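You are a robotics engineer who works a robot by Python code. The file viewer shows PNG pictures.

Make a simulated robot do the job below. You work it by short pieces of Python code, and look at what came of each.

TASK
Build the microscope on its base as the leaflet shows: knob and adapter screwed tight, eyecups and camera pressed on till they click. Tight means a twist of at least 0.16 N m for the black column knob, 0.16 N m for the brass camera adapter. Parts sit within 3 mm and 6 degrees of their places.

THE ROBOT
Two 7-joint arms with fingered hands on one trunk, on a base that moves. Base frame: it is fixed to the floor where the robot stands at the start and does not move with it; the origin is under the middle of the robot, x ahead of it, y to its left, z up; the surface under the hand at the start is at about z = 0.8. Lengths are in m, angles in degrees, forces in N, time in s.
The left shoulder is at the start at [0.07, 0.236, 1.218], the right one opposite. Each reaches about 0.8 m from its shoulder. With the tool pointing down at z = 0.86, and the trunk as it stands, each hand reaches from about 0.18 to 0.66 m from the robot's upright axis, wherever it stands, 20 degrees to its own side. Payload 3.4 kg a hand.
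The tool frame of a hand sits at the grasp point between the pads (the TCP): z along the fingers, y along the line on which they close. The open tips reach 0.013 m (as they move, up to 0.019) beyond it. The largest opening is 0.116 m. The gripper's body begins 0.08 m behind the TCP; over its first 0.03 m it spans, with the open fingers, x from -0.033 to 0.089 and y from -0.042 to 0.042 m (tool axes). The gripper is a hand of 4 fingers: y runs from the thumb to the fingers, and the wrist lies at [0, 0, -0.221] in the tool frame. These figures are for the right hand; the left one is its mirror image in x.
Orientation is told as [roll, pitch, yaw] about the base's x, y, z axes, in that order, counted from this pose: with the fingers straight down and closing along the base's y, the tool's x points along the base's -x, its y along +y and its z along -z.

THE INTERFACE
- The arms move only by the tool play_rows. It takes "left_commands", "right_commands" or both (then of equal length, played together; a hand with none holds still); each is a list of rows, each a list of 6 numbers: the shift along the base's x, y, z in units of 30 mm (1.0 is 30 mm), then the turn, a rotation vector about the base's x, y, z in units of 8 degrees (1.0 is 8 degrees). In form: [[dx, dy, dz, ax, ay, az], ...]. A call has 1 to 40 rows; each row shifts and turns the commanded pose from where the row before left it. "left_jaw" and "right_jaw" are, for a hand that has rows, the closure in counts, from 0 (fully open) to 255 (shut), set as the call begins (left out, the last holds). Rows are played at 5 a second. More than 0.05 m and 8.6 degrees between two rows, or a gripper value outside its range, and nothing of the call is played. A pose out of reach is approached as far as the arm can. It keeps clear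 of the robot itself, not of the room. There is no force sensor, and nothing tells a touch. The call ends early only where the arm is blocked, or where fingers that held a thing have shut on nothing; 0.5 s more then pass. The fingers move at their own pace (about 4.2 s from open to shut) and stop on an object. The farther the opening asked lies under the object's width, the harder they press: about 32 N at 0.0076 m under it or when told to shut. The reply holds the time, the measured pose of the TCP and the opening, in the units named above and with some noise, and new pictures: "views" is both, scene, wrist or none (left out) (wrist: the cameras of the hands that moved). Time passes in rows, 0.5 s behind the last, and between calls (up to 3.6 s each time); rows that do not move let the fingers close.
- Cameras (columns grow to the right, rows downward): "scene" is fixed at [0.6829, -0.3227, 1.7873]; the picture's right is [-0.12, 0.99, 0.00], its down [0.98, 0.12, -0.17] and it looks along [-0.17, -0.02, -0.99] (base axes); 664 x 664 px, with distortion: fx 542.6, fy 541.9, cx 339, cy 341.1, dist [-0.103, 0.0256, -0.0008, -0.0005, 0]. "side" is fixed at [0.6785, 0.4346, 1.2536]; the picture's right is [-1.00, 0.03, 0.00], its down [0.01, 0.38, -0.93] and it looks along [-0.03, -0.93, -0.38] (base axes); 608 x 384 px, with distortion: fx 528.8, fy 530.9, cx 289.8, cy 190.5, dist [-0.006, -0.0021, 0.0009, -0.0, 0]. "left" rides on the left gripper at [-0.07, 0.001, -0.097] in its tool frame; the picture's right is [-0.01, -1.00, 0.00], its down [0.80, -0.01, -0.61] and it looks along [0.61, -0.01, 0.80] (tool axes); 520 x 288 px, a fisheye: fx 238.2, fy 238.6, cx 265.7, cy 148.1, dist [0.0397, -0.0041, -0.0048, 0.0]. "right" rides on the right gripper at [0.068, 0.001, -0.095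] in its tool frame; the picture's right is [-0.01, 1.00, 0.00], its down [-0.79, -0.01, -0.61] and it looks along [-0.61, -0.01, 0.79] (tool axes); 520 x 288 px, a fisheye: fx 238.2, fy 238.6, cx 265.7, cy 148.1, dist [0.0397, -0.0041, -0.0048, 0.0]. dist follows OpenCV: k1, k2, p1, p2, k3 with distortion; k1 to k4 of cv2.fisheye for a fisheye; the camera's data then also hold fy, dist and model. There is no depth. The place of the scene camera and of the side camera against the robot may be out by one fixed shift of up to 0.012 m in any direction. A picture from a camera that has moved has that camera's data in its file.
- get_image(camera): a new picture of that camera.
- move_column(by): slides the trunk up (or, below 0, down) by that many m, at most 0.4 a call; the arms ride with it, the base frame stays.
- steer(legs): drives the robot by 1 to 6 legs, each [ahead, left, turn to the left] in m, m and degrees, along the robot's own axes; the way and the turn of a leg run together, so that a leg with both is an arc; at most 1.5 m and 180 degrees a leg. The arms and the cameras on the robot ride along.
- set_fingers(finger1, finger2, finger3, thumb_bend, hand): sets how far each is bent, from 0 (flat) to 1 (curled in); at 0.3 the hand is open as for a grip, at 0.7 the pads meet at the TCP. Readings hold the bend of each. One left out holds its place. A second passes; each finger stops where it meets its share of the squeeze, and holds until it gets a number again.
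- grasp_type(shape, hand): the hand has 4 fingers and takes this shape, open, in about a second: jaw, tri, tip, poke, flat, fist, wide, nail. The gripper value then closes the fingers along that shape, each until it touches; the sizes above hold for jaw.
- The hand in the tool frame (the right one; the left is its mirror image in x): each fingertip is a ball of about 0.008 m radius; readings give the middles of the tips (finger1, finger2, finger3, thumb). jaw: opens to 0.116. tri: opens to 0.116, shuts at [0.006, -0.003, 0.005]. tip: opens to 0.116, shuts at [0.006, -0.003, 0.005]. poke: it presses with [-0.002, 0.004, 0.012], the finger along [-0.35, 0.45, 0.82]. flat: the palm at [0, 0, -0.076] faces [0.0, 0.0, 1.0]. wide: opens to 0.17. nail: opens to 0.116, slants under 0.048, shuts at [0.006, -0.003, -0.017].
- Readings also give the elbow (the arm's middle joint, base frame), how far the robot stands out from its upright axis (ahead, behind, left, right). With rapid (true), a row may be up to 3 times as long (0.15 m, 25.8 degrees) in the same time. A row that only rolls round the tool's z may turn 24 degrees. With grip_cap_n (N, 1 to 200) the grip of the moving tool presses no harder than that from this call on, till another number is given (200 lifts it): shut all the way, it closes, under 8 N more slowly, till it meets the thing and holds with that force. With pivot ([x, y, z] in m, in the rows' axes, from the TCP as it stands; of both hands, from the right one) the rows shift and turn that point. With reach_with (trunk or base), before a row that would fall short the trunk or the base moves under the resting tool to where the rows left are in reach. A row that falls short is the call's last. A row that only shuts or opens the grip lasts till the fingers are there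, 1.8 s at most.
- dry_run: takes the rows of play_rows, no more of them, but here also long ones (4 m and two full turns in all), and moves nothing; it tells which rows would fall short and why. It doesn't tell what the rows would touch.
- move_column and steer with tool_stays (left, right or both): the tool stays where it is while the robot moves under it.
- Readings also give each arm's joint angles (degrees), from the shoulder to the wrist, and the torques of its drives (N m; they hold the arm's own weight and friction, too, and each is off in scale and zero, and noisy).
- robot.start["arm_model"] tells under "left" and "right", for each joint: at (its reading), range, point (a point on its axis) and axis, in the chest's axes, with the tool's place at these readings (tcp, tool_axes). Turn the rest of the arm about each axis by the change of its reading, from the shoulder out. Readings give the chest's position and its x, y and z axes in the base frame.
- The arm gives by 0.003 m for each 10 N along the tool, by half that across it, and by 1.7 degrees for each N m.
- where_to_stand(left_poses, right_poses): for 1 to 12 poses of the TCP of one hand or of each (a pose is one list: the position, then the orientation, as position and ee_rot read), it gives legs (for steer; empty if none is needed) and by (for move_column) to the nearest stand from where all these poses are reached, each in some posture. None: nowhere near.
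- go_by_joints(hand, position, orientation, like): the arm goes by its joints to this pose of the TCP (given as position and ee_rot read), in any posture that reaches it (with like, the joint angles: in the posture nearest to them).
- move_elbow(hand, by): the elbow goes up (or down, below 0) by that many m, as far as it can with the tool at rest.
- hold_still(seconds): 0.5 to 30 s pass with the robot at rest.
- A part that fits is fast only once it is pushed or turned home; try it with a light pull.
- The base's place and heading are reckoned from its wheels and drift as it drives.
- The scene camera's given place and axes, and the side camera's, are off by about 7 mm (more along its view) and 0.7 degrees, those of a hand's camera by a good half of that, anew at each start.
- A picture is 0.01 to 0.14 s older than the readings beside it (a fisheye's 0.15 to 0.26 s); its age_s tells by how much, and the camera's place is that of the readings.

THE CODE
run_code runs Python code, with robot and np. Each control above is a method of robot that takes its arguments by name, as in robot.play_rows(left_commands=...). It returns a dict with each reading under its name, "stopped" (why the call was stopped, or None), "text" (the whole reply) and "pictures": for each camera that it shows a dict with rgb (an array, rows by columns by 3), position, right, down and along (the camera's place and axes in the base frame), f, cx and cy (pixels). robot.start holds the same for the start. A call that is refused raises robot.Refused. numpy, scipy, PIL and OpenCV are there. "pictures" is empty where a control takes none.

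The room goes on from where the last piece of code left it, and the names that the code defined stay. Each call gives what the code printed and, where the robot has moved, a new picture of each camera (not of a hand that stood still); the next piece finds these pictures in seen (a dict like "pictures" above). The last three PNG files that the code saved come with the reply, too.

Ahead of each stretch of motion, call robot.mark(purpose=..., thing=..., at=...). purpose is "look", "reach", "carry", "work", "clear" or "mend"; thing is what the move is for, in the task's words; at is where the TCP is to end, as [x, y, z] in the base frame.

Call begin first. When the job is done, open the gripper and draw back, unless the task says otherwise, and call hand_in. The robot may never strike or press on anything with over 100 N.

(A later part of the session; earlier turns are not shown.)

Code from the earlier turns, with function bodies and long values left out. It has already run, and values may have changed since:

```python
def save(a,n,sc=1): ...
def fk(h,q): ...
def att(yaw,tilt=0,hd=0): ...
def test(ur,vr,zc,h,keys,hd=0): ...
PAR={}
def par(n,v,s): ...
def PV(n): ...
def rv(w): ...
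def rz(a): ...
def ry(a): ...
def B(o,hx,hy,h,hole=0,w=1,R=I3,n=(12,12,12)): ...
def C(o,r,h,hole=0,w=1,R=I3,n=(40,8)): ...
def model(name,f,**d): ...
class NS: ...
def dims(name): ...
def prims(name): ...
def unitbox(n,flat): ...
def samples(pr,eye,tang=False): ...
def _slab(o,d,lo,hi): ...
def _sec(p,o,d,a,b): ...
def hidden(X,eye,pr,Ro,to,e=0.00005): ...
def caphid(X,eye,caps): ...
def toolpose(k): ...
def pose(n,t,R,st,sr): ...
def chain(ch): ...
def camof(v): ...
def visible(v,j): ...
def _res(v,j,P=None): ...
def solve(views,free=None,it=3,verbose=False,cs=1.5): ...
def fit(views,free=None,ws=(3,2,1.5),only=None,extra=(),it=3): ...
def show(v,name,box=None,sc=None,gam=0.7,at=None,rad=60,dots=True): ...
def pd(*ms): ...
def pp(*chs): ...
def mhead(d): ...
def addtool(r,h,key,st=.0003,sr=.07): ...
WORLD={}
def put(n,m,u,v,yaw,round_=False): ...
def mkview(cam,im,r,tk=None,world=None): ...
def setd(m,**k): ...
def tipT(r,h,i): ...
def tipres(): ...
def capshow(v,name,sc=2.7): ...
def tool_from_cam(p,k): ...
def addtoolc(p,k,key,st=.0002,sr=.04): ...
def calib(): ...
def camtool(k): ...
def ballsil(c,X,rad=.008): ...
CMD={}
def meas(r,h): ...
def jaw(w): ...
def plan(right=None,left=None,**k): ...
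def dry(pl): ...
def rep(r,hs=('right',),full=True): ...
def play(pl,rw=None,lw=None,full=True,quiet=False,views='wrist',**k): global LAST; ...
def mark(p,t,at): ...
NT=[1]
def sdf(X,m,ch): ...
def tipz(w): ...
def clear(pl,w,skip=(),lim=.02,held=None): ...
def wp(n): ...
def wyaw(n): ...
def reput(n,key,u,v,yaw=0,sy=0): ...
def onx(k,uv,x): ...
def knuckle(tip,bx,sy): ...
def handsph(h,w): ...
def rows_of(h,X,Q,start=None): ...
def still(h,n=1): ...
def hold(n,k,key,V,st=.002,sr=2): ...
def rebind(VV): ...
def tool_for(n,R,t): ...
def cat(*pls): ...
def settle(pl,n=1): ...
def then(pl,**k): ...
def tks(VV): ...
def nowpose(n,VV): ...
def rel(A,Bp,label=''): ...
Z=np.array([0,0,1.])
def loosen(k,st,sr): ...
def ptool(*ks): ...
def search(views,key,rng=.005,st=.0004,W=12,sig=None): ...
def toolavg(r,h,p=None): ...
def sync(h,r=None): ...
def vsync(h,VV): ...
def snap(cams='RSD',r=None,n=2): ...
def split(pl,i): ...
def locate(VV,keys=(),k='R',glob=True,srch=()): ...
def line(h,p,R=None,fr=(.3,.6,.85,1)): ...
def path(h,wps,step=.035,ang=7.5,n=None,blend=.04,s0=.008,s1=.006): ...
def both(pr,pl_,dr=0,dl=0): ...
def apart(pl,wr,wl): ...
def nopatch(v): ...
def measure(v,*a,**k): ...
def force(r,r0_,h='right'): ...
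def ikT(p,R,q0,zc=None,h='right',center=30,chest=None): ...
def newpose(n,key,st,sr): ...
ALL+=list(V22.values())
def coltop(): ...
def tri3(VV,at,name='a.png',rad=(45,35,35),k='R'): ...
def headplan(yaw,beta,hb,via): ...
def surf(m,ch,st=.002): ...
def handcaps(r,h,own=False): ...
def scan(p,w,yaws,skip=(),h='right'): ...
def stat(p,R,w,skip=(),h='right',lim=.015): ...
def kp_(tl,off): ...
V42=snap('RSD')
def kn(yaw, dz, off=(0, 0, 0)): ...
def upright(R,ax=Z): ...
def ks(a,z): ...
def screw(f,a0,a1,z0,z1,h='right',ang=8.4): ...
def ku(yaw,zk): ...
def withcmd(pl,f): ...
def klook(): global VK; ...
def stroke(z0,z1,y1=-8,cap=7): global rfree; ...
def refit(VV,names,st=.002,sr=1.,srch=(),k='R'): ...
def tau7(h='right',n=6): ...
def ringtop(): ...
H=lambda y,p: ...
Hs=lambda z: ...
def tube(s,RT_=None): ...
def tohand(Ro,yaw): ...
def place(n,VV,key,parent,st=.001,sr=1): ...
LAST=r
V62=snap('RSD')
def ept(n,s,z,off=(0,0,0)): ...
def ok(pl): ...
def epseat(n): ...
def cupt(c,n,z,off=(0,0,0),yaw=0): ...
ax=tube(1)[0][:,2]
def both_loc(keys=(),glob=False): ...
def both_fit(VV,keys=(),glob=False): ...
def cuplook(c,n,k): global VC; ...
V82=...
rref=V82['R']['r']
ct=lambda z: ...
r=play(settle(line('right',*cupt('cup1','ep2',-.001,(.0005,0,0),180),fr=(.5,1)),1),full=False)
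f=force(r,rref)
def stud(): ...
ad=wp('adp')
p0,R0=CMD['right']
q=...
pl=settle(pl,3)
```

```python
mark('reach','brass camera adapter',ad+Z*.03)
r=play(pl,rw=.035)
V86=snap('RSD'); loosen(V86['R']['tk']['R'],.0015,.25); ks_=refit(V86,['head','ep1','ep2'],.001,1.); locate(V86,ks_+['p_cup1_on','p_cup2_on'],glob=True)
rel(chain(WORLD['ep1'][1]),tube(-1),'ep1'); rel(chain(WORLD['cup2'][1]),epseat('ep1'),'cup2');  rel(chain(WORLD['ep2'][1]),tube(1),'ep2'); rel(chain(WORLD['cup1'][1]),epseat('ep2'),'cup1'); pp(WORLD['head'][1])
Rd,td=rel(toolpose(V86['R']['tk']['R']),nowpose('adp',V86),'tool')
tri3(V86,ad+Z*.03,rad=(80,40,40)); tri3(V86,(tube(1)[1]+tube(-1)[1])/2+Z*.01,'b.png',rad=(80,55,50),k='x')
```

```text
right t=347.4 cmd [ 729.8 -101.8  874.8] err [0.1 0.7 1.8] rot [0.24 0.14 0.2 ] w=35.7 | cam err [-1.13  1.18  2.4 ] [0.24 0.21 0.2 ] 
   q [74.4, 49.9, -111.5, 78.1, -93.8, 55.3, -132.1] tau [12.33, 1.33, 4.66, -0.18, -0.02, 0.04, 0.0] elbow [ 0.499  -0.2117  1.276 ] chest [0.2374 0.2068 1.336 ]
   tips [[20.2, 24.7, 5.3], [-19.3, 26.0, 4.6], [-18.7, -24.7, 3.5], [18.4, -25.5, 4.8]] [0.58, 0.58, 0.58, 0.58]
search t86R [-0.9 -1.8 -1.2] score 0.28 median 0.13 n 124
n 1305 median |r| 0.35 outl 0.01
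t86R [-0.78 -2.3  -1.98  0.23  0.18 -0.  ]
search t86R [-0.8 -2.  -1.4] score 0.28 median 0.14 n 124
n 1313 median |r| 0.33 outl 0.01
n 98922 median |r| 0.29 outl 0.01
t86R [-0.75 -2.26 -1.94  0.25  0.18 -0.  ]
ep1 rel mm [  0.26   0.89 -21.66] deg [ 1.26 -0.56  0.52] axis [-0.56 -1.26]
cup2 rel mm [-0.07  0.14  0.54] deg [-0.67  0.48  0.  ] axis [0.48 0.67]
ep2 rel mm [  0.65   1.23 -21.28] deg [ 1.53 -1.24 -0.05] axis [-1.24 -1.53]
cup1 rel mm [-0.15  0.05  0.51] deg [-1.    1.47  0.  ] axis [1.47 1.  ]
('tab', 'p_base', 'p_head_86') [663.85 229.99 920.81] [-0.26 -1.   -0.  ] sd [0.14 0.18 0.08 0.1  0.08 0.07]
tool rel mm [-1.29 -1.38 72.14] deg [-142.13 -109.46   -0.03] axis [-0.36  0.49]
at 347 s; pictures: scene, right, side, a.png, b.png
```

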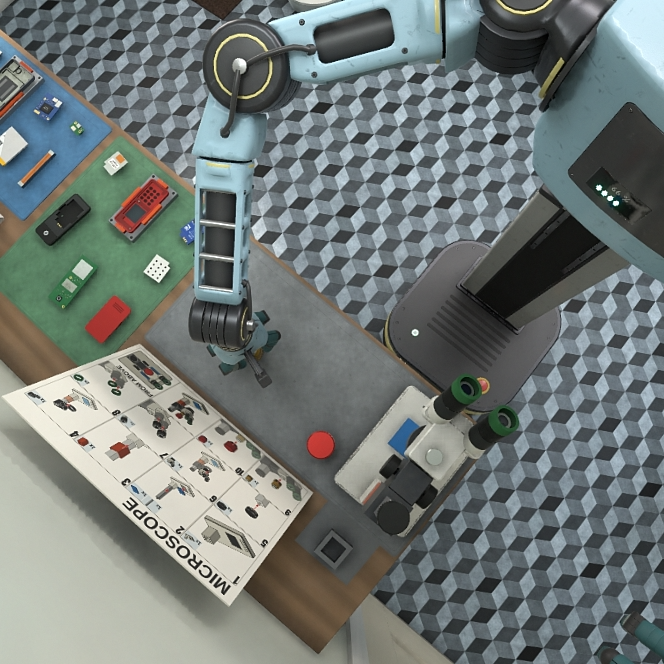

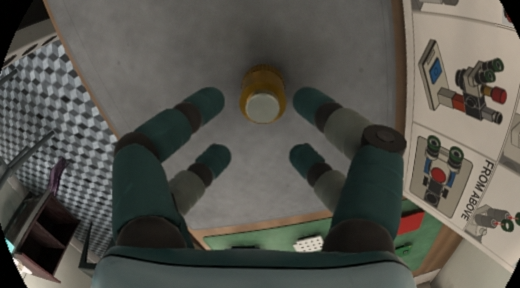

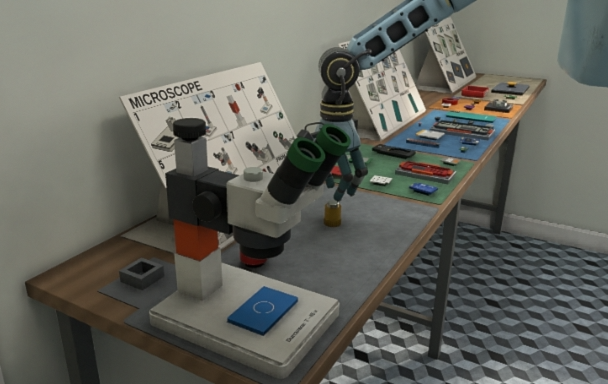

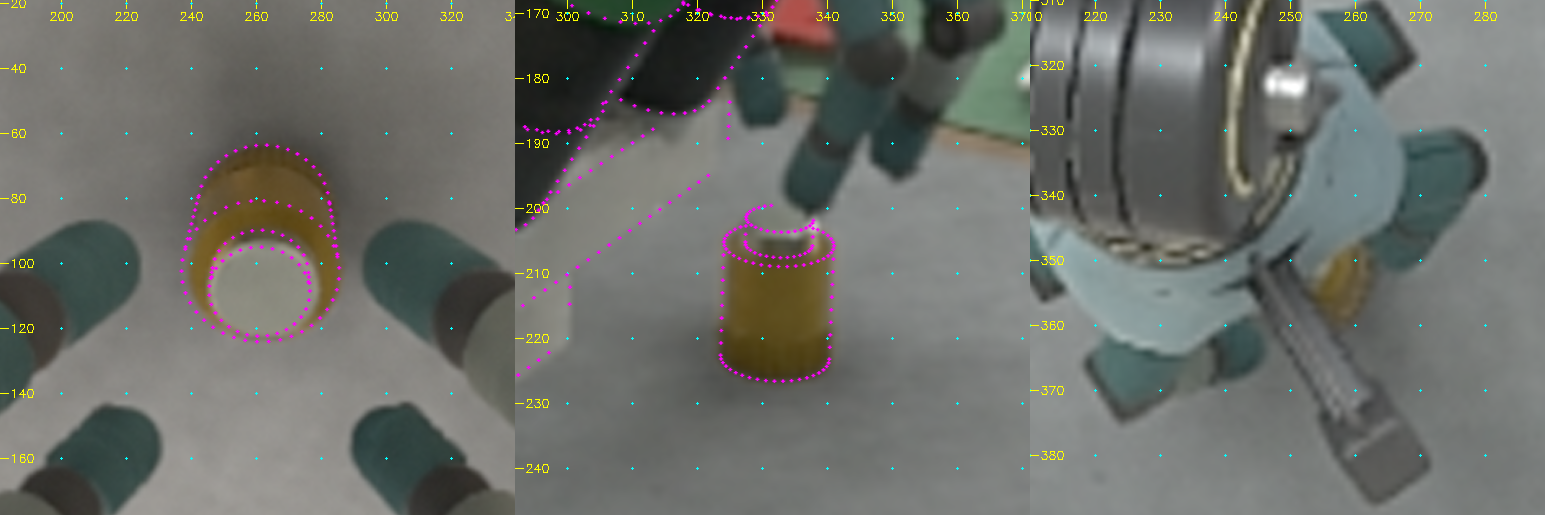

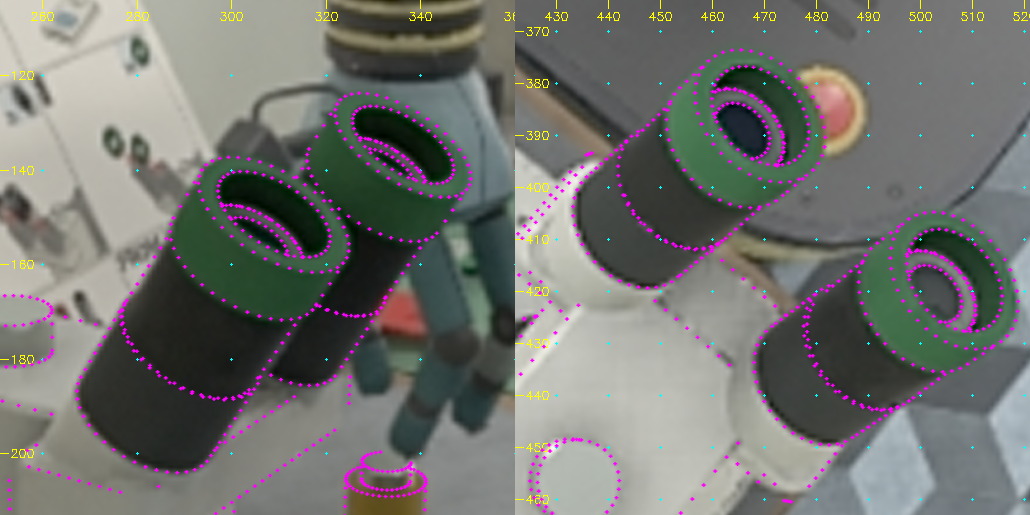

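```python
model('adp',lambda d:[C([0,0,0],d.r,d.h,n=(60,10)),C([0,0,d.h],d.r2,d.h2,n=(40,2))],r=(16.1,.3),h=(36.2,.6),r2=(10.7,.3),h2=(7.6,.6))
for v in ALL:
    for j,(m,ch) in enumerate(v['objs']):
        if m=='adp': v['meas'].pop(j,None)
tk=V86['R']['tk']['R']; PV(tk)[:]=0; search([V86['R']],tk,.004,.0003)
for w_ in (2,1.5):
    for v in ALL:
        if any(m=='adp' for m,ch in v['objs']): measure(v,w_,only=['adp'],gmin=2.5)
    solve(ALL,it=2)
pd('adp'); ptool(tk); pp(WORLD['adp'][1]); Rd,td=rel(toolpose(tk),nowpose('adp',V86),'tool')
save(np.hstack([show(V86['R'],None,at=ad+Z*.025,rad=42,sc=8,dots=d_) for d_ in (True,False)]),'a.png')
save(np.hstack([show(V42['R'],None,box=(10,0,110,70),sc=7,dots=d_) for d_ in (True,False)]),'b.png')
```

```text
search t86R [-1.3 -1.  -0.1] score 0.38 median 0.13 n 170
adp r=16.09(0.02) h=36.76(0.06) r2=10.37(0.02) h2=7.21(0.06)
t86R [-1.75 -1.47  0.04  0.2  -0.34 -0.  ]
('tab', 'p_adp2') [ 729.71 -101.7   802.76] [-0.  0.  0.] sd [0.19 0.17 0.   0.   0.   0.  ]
tool rel mm [-2.22 -0.63 74.17] deg [-142.41 -109.67   -0.64] axis [0.17 0.45]
at 347 s; pictures: a.png, b.png
```

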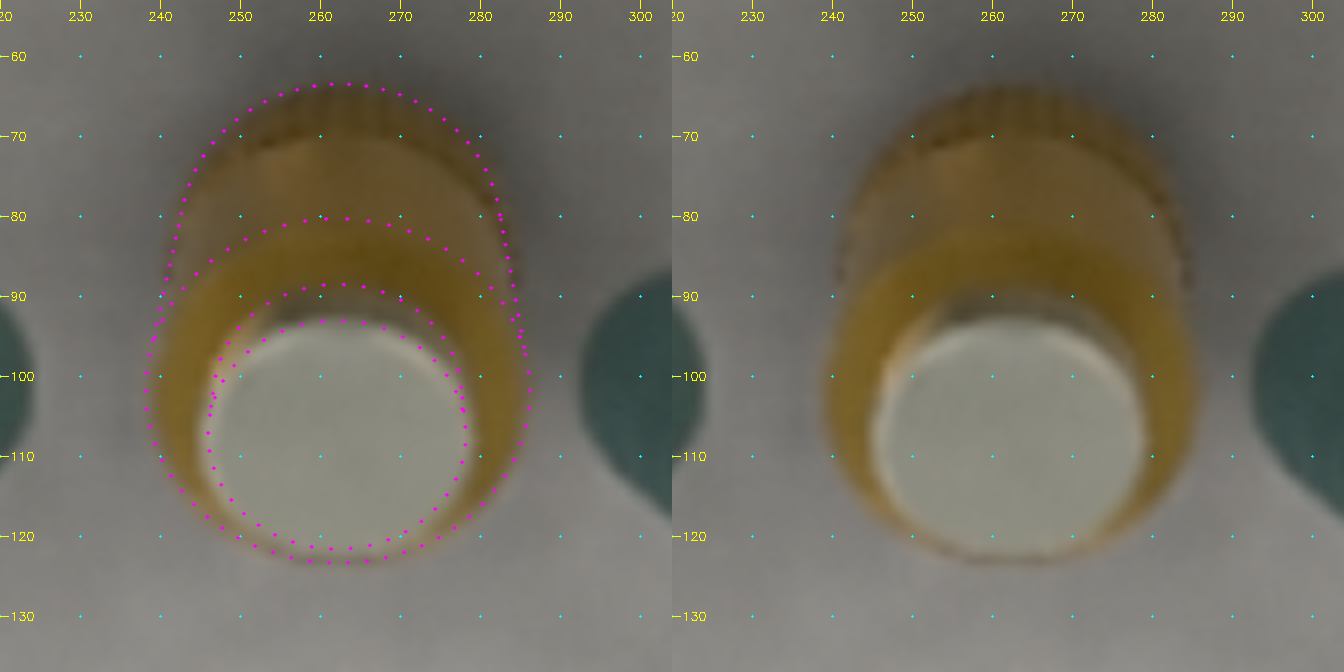

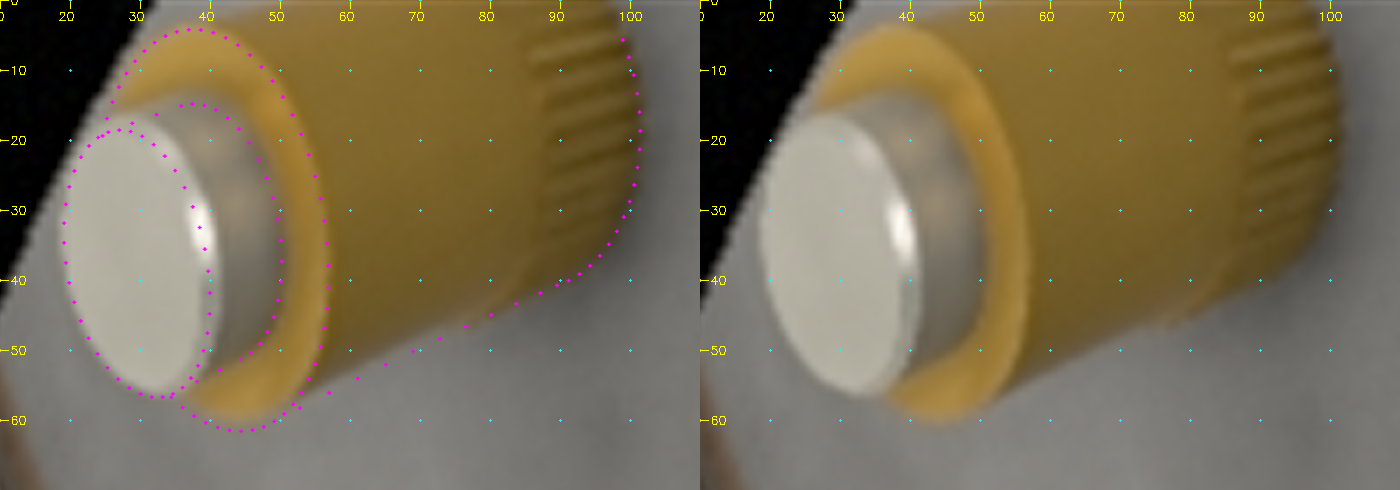

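```python
model('adp',lambda d:[C([0,0,0],d.rk,d.hk,n=(40,4),w=.6),C([0,0,d.hk],d.r,d.h-d.hk,n=(50,8)),C([0,0,d.h],d.r2,d.h2,n=(50,2))],rk=(16.6,.4),hk=(13,2),r=(15.6,.3),h=(36.6,.6),r2=(10.9,.2),h2=(7.0,.6))
for v in ALL:
    for j,(m,ch) in enumerate(v['objs']):
        if m=='adp': v['meas'].pop(j,None)
for w_ in (1.5,1.5):
    for v in ALL:
        if any(m=='adp' for m,ch in v['objs']) and (v['cam']=='R' or v is V86['D'] or v is V62['S']): measure(v,w_,only=['adp'],gmin=2.5)
    solve(ALL,it=2)
pd('adp'); ptool(tk); pp(WORLD['adp'][1]); Rd,td=rel(toolpose(tk),nowpose('adp',V86),'tool')
save(np.hstack([show(V86['R'],None,at=ad+Z*.025,rad=42,sc=8)[:670],show(V86['D'],None,at=ad+Z*.02,rad=21,sc=16,dots=False)[:670]]),'a.png')
save(np.hstack([show(V42['R'],None,box=(10,0,110,70),sc=7,dots=d_) for d_ in (True,False)]),'b.png')
```

```text
adp rk=16.45(0.08) hk=12.32(0.15) r=15.85(0.03) h=36.40(0.08) r2=10.85(0.03) h2=7.10(0.07)
t86R [-1.39 -0.87  0.25  0.07 -0.07 -0.  ]
('tab', 'p_adp2') [ 729.73 -101.88  802.8 ] [-0.  0.  0.] sd [0.19 0.18 0.   0.   0.   0.  ]
tool rel mm [-1.89  0.14 74.35] deg [-142.36 -109.63   -0.17] axis [-0.11  0.32]
at 347 s; pictures: a.png, b.png
```

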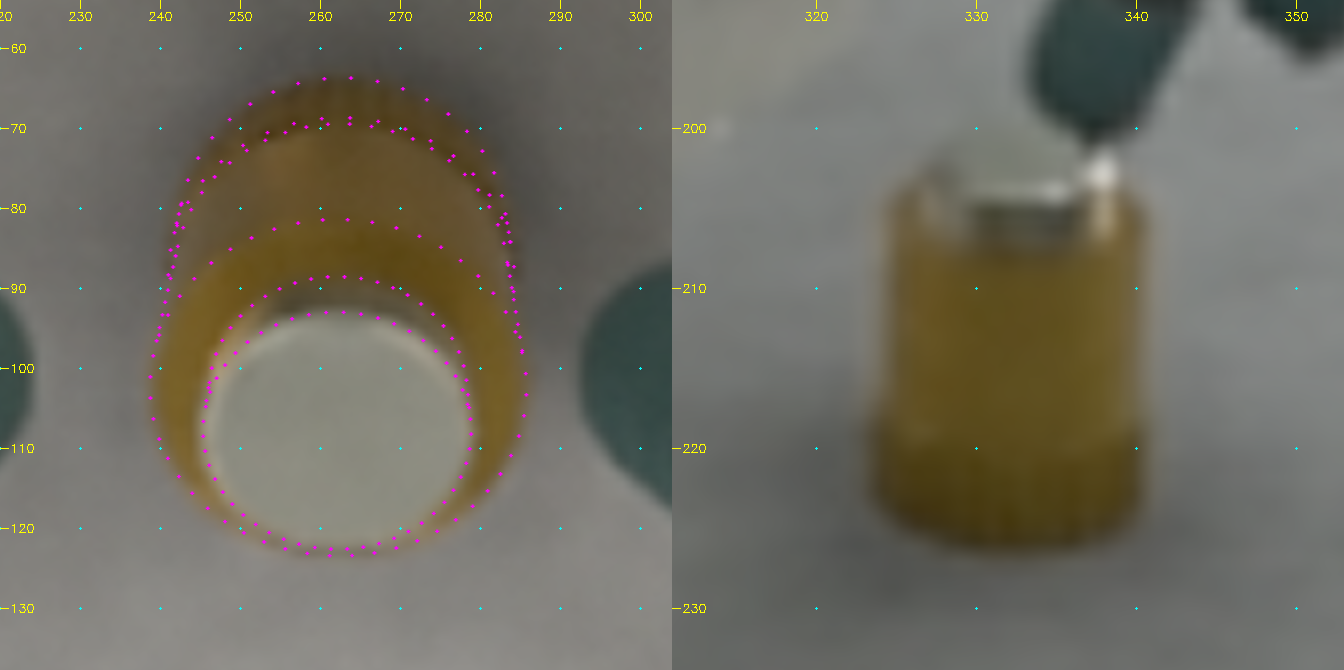

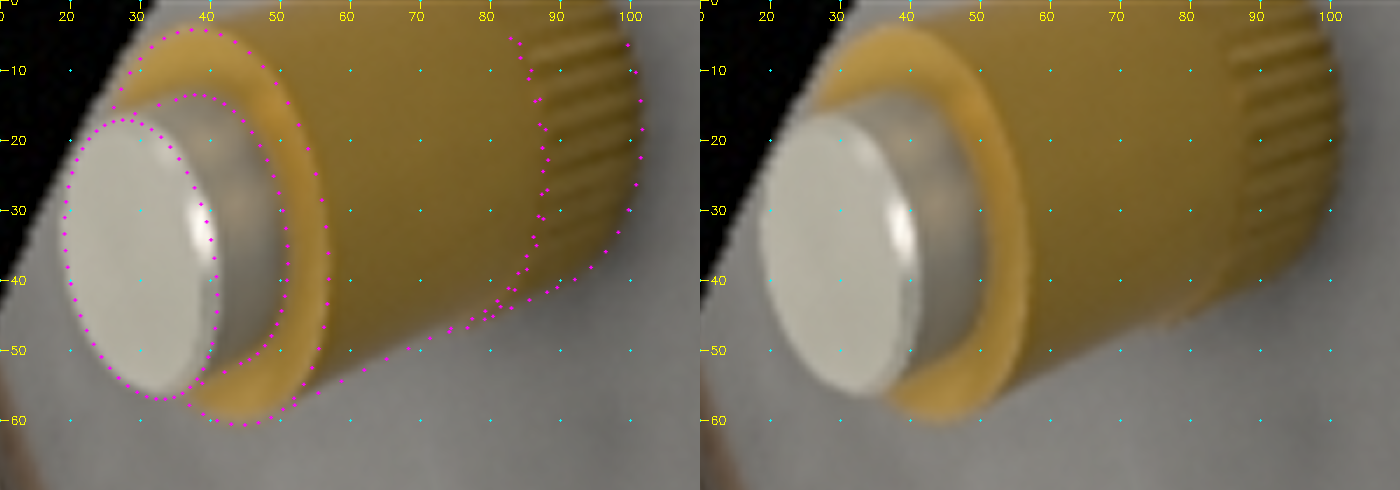

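```python
vsync('right',V86); ad=wp('adp')
r=play(settle(plan(right=[(ad+Z*.058,att(255)),(ad+Z*.029,att(255))],step=.014,s0=.006,s1=.003),2),rw=.028); rfree=r
V87=snap('RSD'); loosen(V87['R']['tk']['R'],.0015,.2); locate(V87,[],glob=False); Rd,td=rel(toolpose(V87['R']['tk']['R']),nowpose('adp',V87)); tri3(V87,ad+Z*.025,rad=(80,40,40))
```

```text
vsync [-1.92  0.07  2.35] [0.32 0.11 0.2 ]
right t=349.0 cmd [ 729.7 -101.9  831.8] err [ 2.3  0.4 -1.4] rot [-0.22 -0.04  0.  ] w=27.6 | cam err [ 1.84  1.16 -0.44] [-0.33 -0.07  0.14] 
   q [68.1, 44.1, -111.2, 68.4, -93.1, 50.5, -134.8] tau [11.5, 2.6, 3.99, -0.16, -0.03, -0.05, 0.02] elbow [ 0.5087 -0.1905  1.2494] chest [0.2375 0.2069 1.336 ]
   tips [[19.4, 22.2, 4.7], [-18.7, 21.5, 4.6], [-18.9, -21.7, 5.4], [17.7, -21.9, 6.0]] [0.6, 0.6, 0.6, 0.61]
search t87R [-1.5  1.5  1.8] score 0.34 median 0.11 n 175
n 144 median |r| 0.41 outl 0.02
t87R [-1.84  0.71  0.67  0.11  0.01 -0.  ]
 rel mm [ 0.22  1.49 28.75] deg [142.61 109.57  -0.1 ] axis [ 0.05 -0.16]
at 349 s; pictures: scene, right, side, a.png
```

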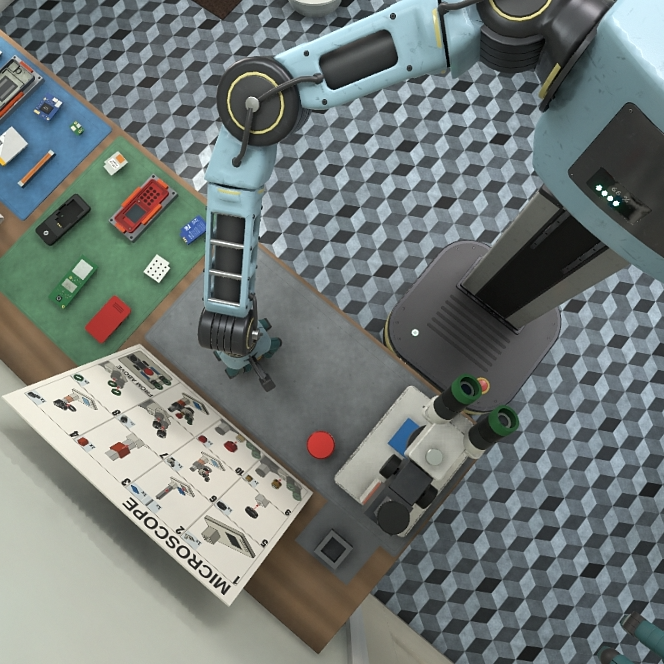

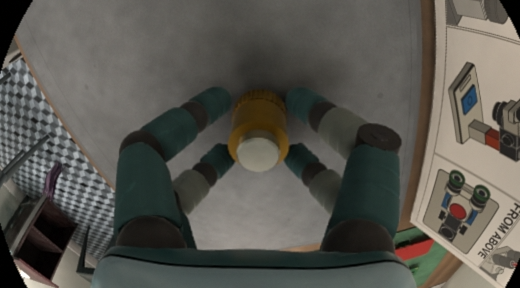

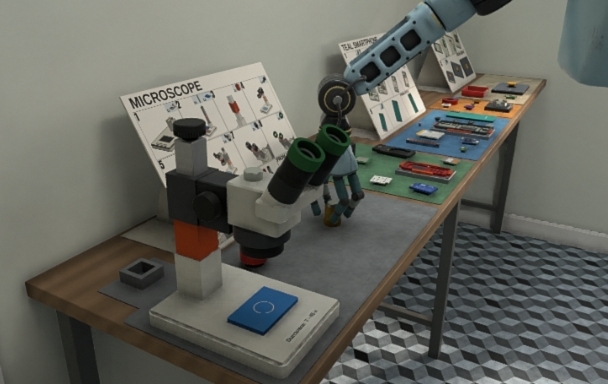

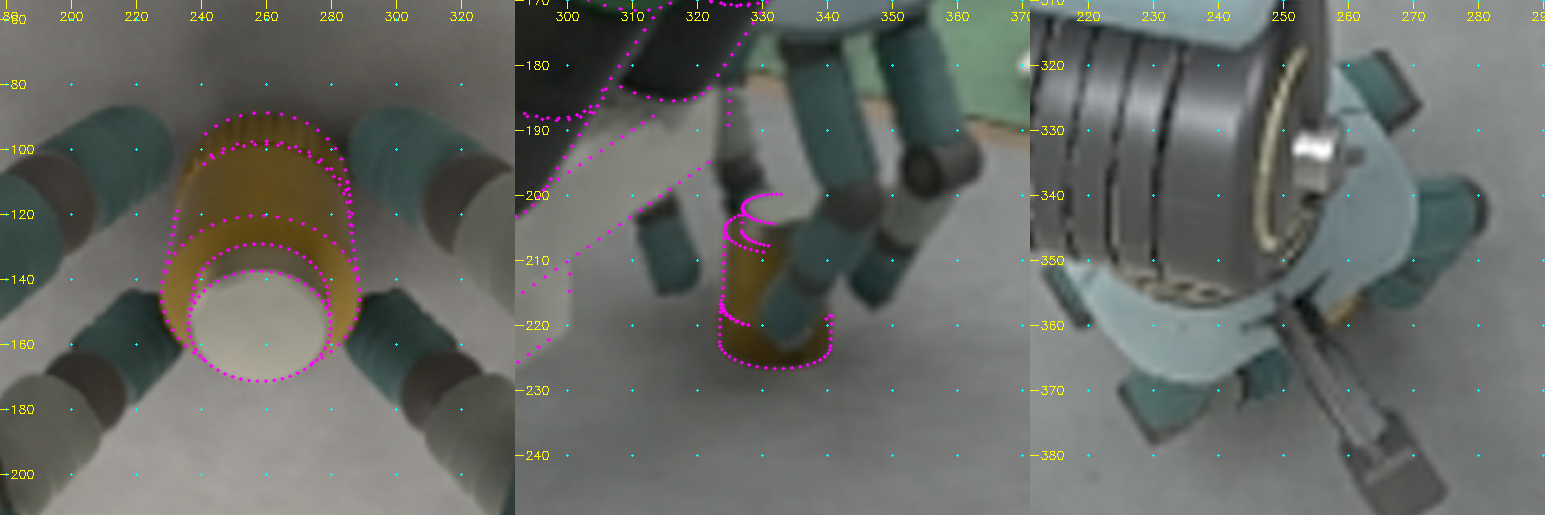

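```python
vsync('right',V87)
r=play(line('right',ad+Z*.029+[0,.0003,0],att(255),fr=(1,1,1,1,1,1)),rw=.0045,grip_cap_n=10)
V88=snap('RSD'); hold('adp','R','g_adp',V88['R'],.0015,2); rebind(V88); loosen(V88['R']['tk']['R'],.0015,.2); locate(V88,['g_adp'],glob=False,srch=['g_adp']); pp(('g_adp',)); tri3(V88,ad+Z*.025,rad=(80,40,40)); print(force(r,rfree))
def adt(yaw,z,off=(0,0,0)):
    Rs,ts=stud(); Rg,tg=chain(WORLD['adp'][1][1:]); Rc=upright(Rs@att(yaw)@Rg,Rs[:,2]); return tool_for('adp',Rc,ts+Rs@(np.array(off)+Z*z))
p0,R0=CMD['right']
pl=plan(right=[(p0+Z*.03,R0),((.72,-.05,.97),att(275)),((.695,.08,1.085),att(302)),adt(322,.055,(.004,-.05,0)),adt(329,.035,(0,-.003,0)),adt(330,.019,(0,.001,0))],step=.034,s0=.006,s1=.004)
pl=settle(pl,3); clear(pl,.006); print(ok(pl))
```

```text
vsync [ 0.22  1.49 -0.25] [-0.16 -0.05  0.07]
right t=350.3 cmd [ 729.7 -101.6  831.8] err [-0.4 -2.1 -1.4] rot [-0.22 -0.04  0.  ] w=9.2 | cam err [-0.92 -1.94 -1.19] [-0.26  0.01  0.12] 
   q [68.1, 44.4, -111.2, 68.5, -93.1, 50.4, -135.0] tau [12.02, 2.23, 4.5, -0.49, 0.03, 0.01, -0.01] elbow [ 0.5096 -0.1943  1.2491] chest [0.2376 0.2067 1.3359]
   tips [[18.3, 9.4, 4.5], [-19.1, 9.7, 2.7], [-18.6, -10.9, 4.8], [19.2, -9.5, 4.3]] [0.69, 0.69, 0.69, 0.67]
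search g_adp [-1.8 -0.  -0. ] score 0.49 median 0.12 n 98
search t88R [0.6 0.6 0.3] score 0.44 median 0.22 n 69
n 154 median |r| 0.29 outl 0.01
t88R [ 0.78  0.83  0.07 -0.02 -0.01  0.  ]
('g_adp',) [ 0.68 -0.17 27.19] [-179.28   -0.38  -75.05] sd [0.47 0.24 0.29 0.35 0.39 2.  ]
[ 0.3 -0.1 -2. ]
right clear: ['head-held 9.0mm@20.0', 'table-held 1.6mm@0.0', 'table-tip 16.0mm@0.0']
True
at 350 s; pictures: scene, right, side, a.png
```

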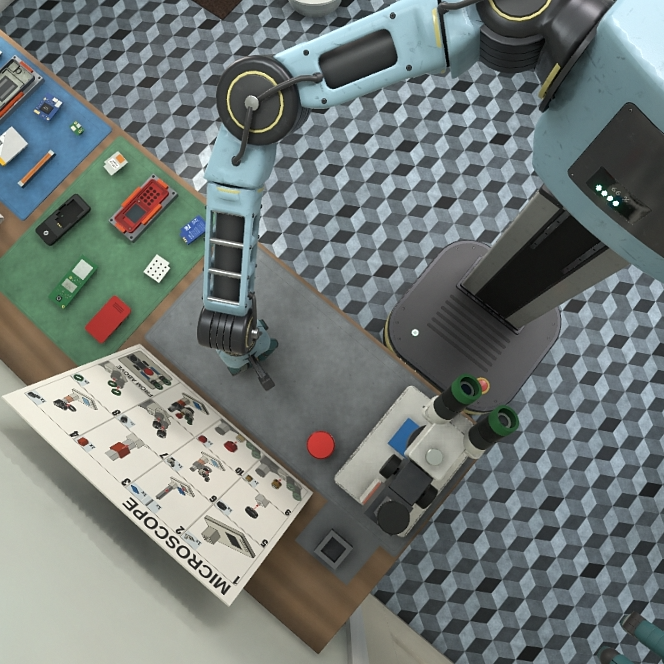

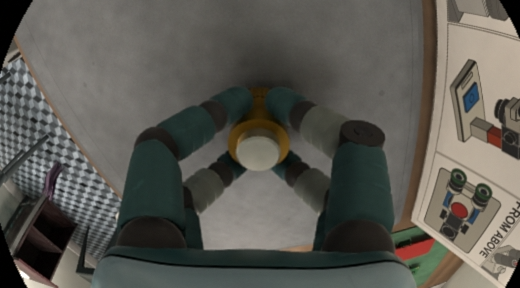

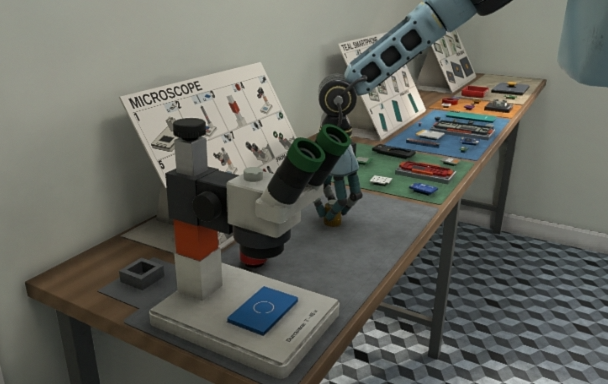

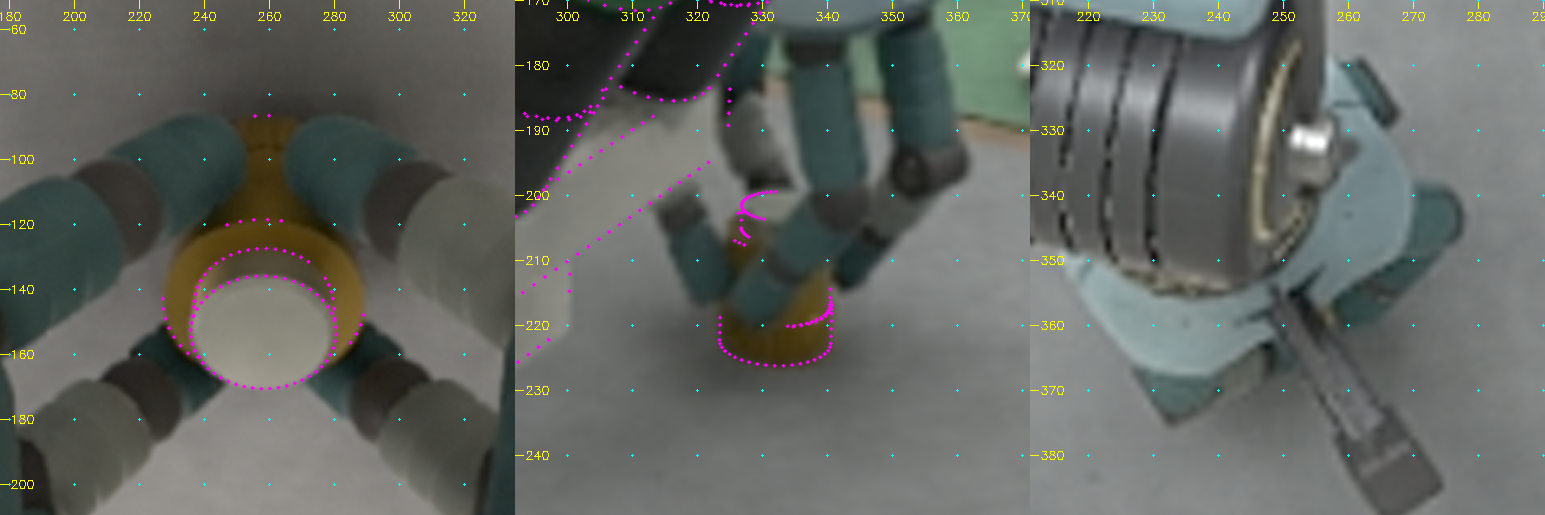

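```python
mark('carry','brass camera adapter',adt(330,.006)[0])
a,b=split(pl,2); r=play(a,full=False)
Vx=snap('R'); hold('adp','R','g_adpb',Vx['R'],.002,2); rebind(Vx); search([Vx['R']],'g_adpb',.004,.0004); fit([Vx['R']],['g_adpb'],ws=(2,1.5),only=['adp'])
Rd,td=rel(chain(('g_adpb',)),chain(('g_adp',)))
if np.linalg.norm(td)<.002:
    r=play(b)
    V90=snap('RSD'); hold('adp','R','g_adpc',V90['R'],.001,1.5); loosen(V90['R']['tk']['R'],.0015,.25); ks_=refit(V90,['head'],.0005,.3); locate(V90,ks_+['g_adpc'],glob=True)
    rel(nowpose('adp',V90),stud()); pp(('g_adp',),('g_adpc',)); pd('adp','head')
    tri3(V90,stud()[1]+Z*.025,rad=(80,45,40))
else: show(Vx['R'],'a.png')
```

```text
right t=351.2 cmd [ 729.7 -101.6  846.7] err [ 0.7 -0.3 -0.1] rot [-0.24 -0.14  0.  ] w=9.2 | cam err [ 1.92 -1.43 -2.13] [-0.15 -0.17  0.27] 
search g_adpb [-0.4 -0.4  0.4] score 0.48 median 0.12 n 94
n 85 median |r| 0.34 outl 0.02
 rel mm [ 0.34 -0.72 -0.14] deg [-0.75 -0.81 -0.01] axis [-0.81  0.75]
right t=356.3 cmd [ 673.7  231.2 1060.6] err [ 0.9 -0.6 -0.1] rot [-0.1  -0.34  0.11] w=9.2 | cam err [ 1.94 -0.8   0.72] [-0.01 -0.37  0.22] 
   q [92.3, 14.3, -102.0, 93.0, -90.5, 77.9, -159.7] tau [13.25, 0.31, 6.24, -0.58, 0.05, 0.05, -0.05] elbow [ 0.581  -0.0574  1.344 ] chest [0.2365 0.209  1.3373]
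   tips [[18.3, 9.4, 4.5], [-19.1, 9.7, 2.7], [-18.6, -10.9, 4.8], [19.2, -9.5, 4.3]] [0.69, 0.69, 0.69, 0.67]
search t90R [-1.2 -0.9 -1.5] score 0.48 median 0.17 n 424
n 1084 median |r| 0.39 outl 0.01
t90R [-1.44 -0.84 -1.11 -0.12 -0.3  -0.02]
search t90R [-1.4 -0.8 -1.1] score 0.49 median 0.17 n 436
n 1090 median |r| 0.37 outl 0.01
n 98532 median |r| 0.29 outl 0.01
t90R [-1.38 -0.81 -1.24 -0.23 -0.29 -0.01]
 rel mm [ 0.87 -0.57 18.33] deg [-0.79 -1.54 75.03] axis [-1.58 -0.29]
('g_adp',) [ 0.68 -0.17 27.19] [-179.28   -0.38  -75.05] sd [0.47 0.24 0.29 0.35 0.39 2.  ]
('g_adpc',) [ 0.46  0.35 26.77] [179.76   0.18 -75.07] sd [0.28 0.21 0.24 0.25 0.27 1.5 ]
adp rk=16.46(0.07) hk=12.39(0.14) r=15.84(0.03) h=36.41(0.07) r2=10.83(0.02) h2=7.06(0.06)
head r=27.84(0.03) z1=38.72(0.06) x0=-40.21(0.09) x1=33.33(0.08) w=28.37(0.03) z2=93.37(0.06) sx=11.84(0.08) sr=10.95(0.02) sh=11.23(0.05) bx=-42.74(0.10) bz=72.69(0.12) ba=18.65(0.08) bw=51.28(0.08) bh=17.54(0.15) tx=-62.43(0.09) ty=31.76(0.02) tz=122.25(0.07) tl=24.50(0.03) tr=18.03(0.01) ti=14.45(0.03) t=29.91(0.07)
at 356 s; pictures: scene, right, side, a.png
```

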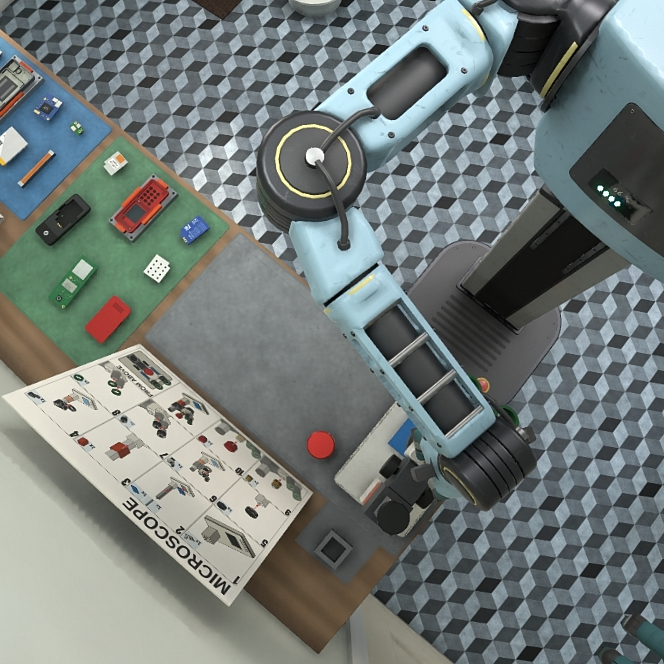

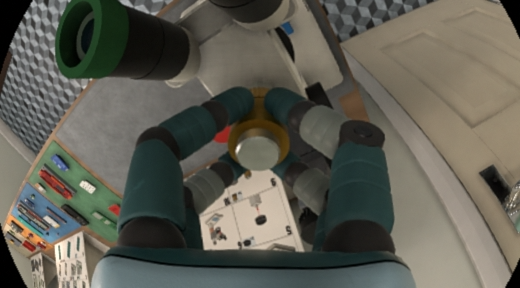

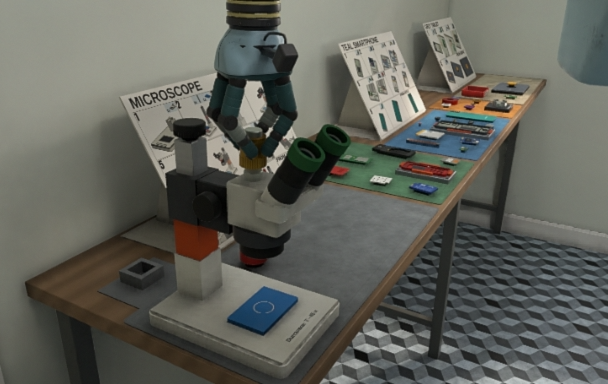

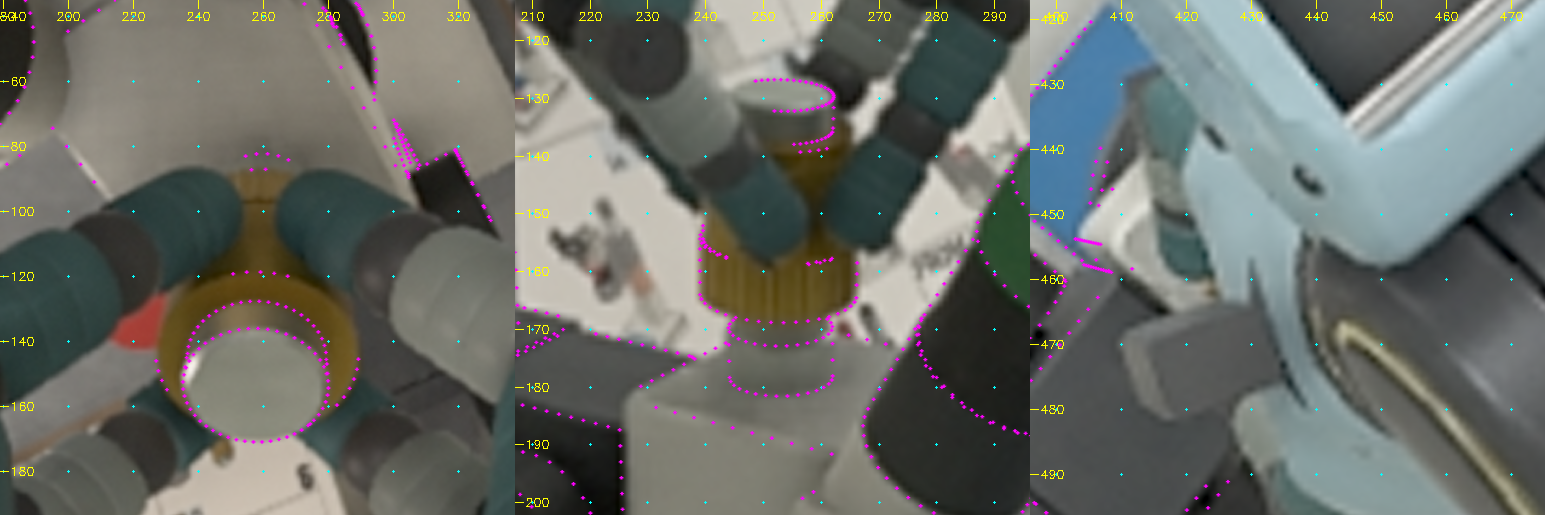

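```python
vsync('right',V90); Rs,ts=stud(); tga=chain(('g_adpc',))[1].copy()
def au(yaw,z): R=Rs@att(yaw); return (ts+Rs[:,2]*z-R@tga,R)
r=play(settle(line('right',*au(331,.013),fr=(.6,1)),2),full=False); rref=r
V91=snap('RSD'); loosen(V91['R']['tk']['R'],.0015,.25); locate(V91,[],glob=False); Rd,td=rel(nowpose('adp',V91),stud()); vsync('right',V91)
def alook(show_=True):
    global VA
    VA=snap('RSD'); keep=dict(WORLD); loosen(VA['R']['tk']['R'],.0015,.25)
    if WORLD['adp'][1][0]=='@R': key='g_adp_%d'%NT[0]; hold('adp','R',key,VA['R'],.001,1.)
    else: key='p_adp_%d'%NT[0]; newpose('adp',key,.0005,.5); PAR[key]['s'][2]=.002; rebind(VA); search([VA['D']],key,np.array([0,0,.004]),.0002)
    ks_=refit(VA,['head'],.0005,1.); locate(VA,ks_+[key],glob=False)
    o=rel(nowpose('adp',VA),stud(),'adp'); rel(toolpose(VA['R']['tk']['R']),nowpose('adp',VA),'tool'); pp(WORLD['head'][1]); tri3(VA,stud()[1]+Z*.025,rad=(80,45,40))
    if WORLD['adp'][1][0]=='@R': WORLD.update(keep)
    return o[1][2]
if np.hypot(*td[:2])<.0012:
    r=play(settle(plan(right=[au(331,.012),au(331,.0075)],step=.0025,ang=1,s0=.0015,s1=.0015,blend=.0005),2)); print('force',force(r,rref)); alook()
```

```text
vsync [ 0.03 -1.52 -0.93] [-0.29 -0.64  0.16]
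right t=357.1 cmd [ 673.5  230.3 1054.3] err [0.8 2.  1. ] rot [ 0.15  0.61 -0.06] w=9.2 | cam err [0.15 0.41 0.86] [ 0.2   0.56 -0.  ] 
search t91R [-0.9 -1.8 -1.2] score 0.44 median 0.16 n 425
n 506 median |r| 0.48 outl 0.01
t91R [-0.88 -1.98 -0.71 -0.26 -0.5  -0.24]
 rel mm [-0.45 -0.79 13.2 ] deg [-0.1  -0.18 75.66] axis [-0.19 -0.03]
vsync [-0.41 -0.75  0.2 ] [-0.08  0.08 -0.27]
right t=358.4 cmd [ 673.6  230.3 1048.8] err [ 0.3 -0.2  1.9] rot [ 0.15  0.61 -0.06] w=9.2 | cam err [1.33 1.36 0.31] [ 0.25  0.58 -0.03] 
   q [90.8, 13.3, -102.4, 90.6, -90.0, 77.7, -162.0] tau [12.85, 0.66, 5.98, -0.32, -0.08, -0.01, 0.02] elbow [ 0.5835 -0.053   1.3367] chest [0.2365 0.209  1.3373]
   tips [[18.3, 9.4, 4.5], [-19.1, 9.7, 2.7], [-18.6, -10.9, 4.8], [19.2, -9.5, 4.3]] [0.69, 0.69, 0.69, 0.67]
force [-0.6  0.1  0.8]
search t92R [-0.3 -0.3 -0.9] score 0.48 median 0.17 n 421
n 1076 median |r| 0.37 outl 0.01
t92R [-0.3  -0.47 -0.97 -0.1  -0.26  0.16]
search t92R [-0.3 -0.5 -1. ] score 0.50 median 0.17 n 431
n 1086 median |r| 0.34 outl 0.01
t92R [-0.34 -0.48 -0.79 -0.09 -0.32  0.11]
adp rel mm [ 1.22 -0.68  6.92] deg [-0.6   0.26 75.95] axis [-0.15  0.59]
tool rel mm [-0.03  0.51 27.81] deg [-142.6  -109.57   -1.2 ] axis [0.51 0.59]
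('tab', 'p_base', 'p_head_92') [663.92 230.24 920.83] [-0.19 -1.03  0.1 ] sd [0.1  0.11 0.07 0.04 0.04 0.05]
at 358 s; pictures: scene, right, side, a.png
```

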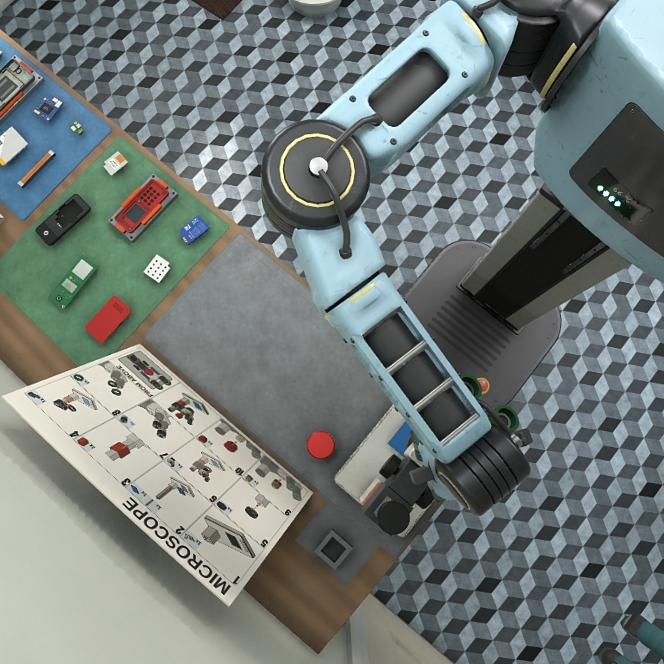

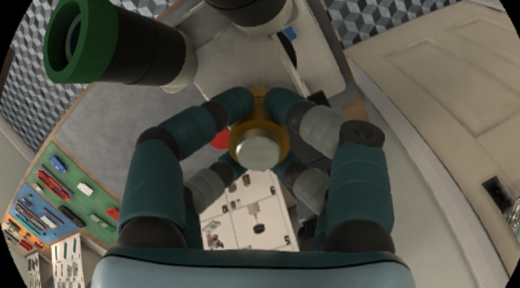

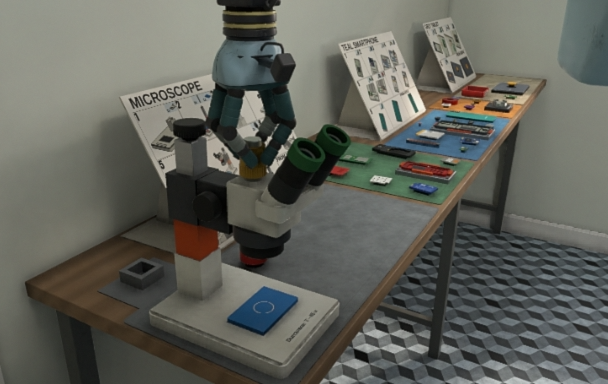

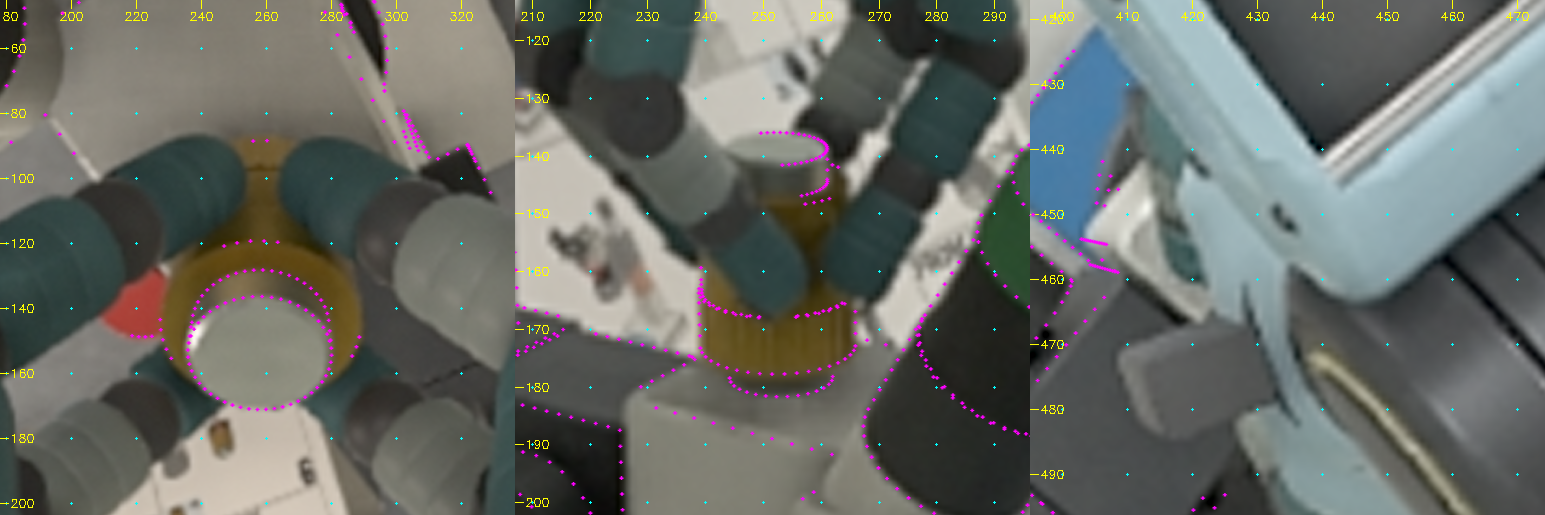

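```python
r=play(settle(line('right',*au(331,.003),fr=(.4,.75,1)),2)); print('force',force(r,rref)); za=alook()
```

```text
right t=359.5 cmd [ 673.7  230.3 1044.3] err [0.1 1.8 1.6] rot [ 0.15  0.61 -0.06] w=9.3 | cam err [-0.9   2.62  0.46] [0.24 0.64 0.13] 
   q [90.5, 13.2, -102.6, 90.4, -90.2, 77.4, -162.1] tau [13.03, 0.09, 5.96, -1.14, -0.38, -0.13, -0.02] elbow [ 0.5853 -0.0548  1.3363] chest [0.2367 0.2085 1.3375]
   tips [[18.3, 9.4, 4.5], [-19.1, 9.7, 2.7], [-18.6, -10.9, 4.8], [19.2, -9.5, 4.3]] [0.69, 0.69, 0.69, 0.67]
force [-2.2 -0.3  1.4]
search t93R [-0.  -1.8 -0. ] score 0.46 median 0.15 n 423
n 1057 median |r| 0.35 outl 0.02
t93R [ 0.24 -2.02  0.24 -0.05 -0.42  0.01]
search t93R [ 0.2 -2.   0.2] score 0.51 median 0.16 n 413
n 1055 median |r| 0.33 outl 0.01
t93R [ 0.25 -2.08  0.24 -0.06 -0.41 -0.02]
adp rel mm [0.03 0.13 4.3 ] deg [-0.28 -0.75 75.98] axis [-0.71 -0.22]
tool rel mm [-0.29 -0.31 26.84] deg [-142.06 -109.14   -0.38] axis [-0.33  0.82]
('tab', 'p_base', 'p_head_93') [663.9  230.24 920.9 ] [-0.23 -0.96  0.03] sd [0.1  0.11 0.07 0.05 0.04 0.05]
at 360 s; pictures: scene, side, a.png
```

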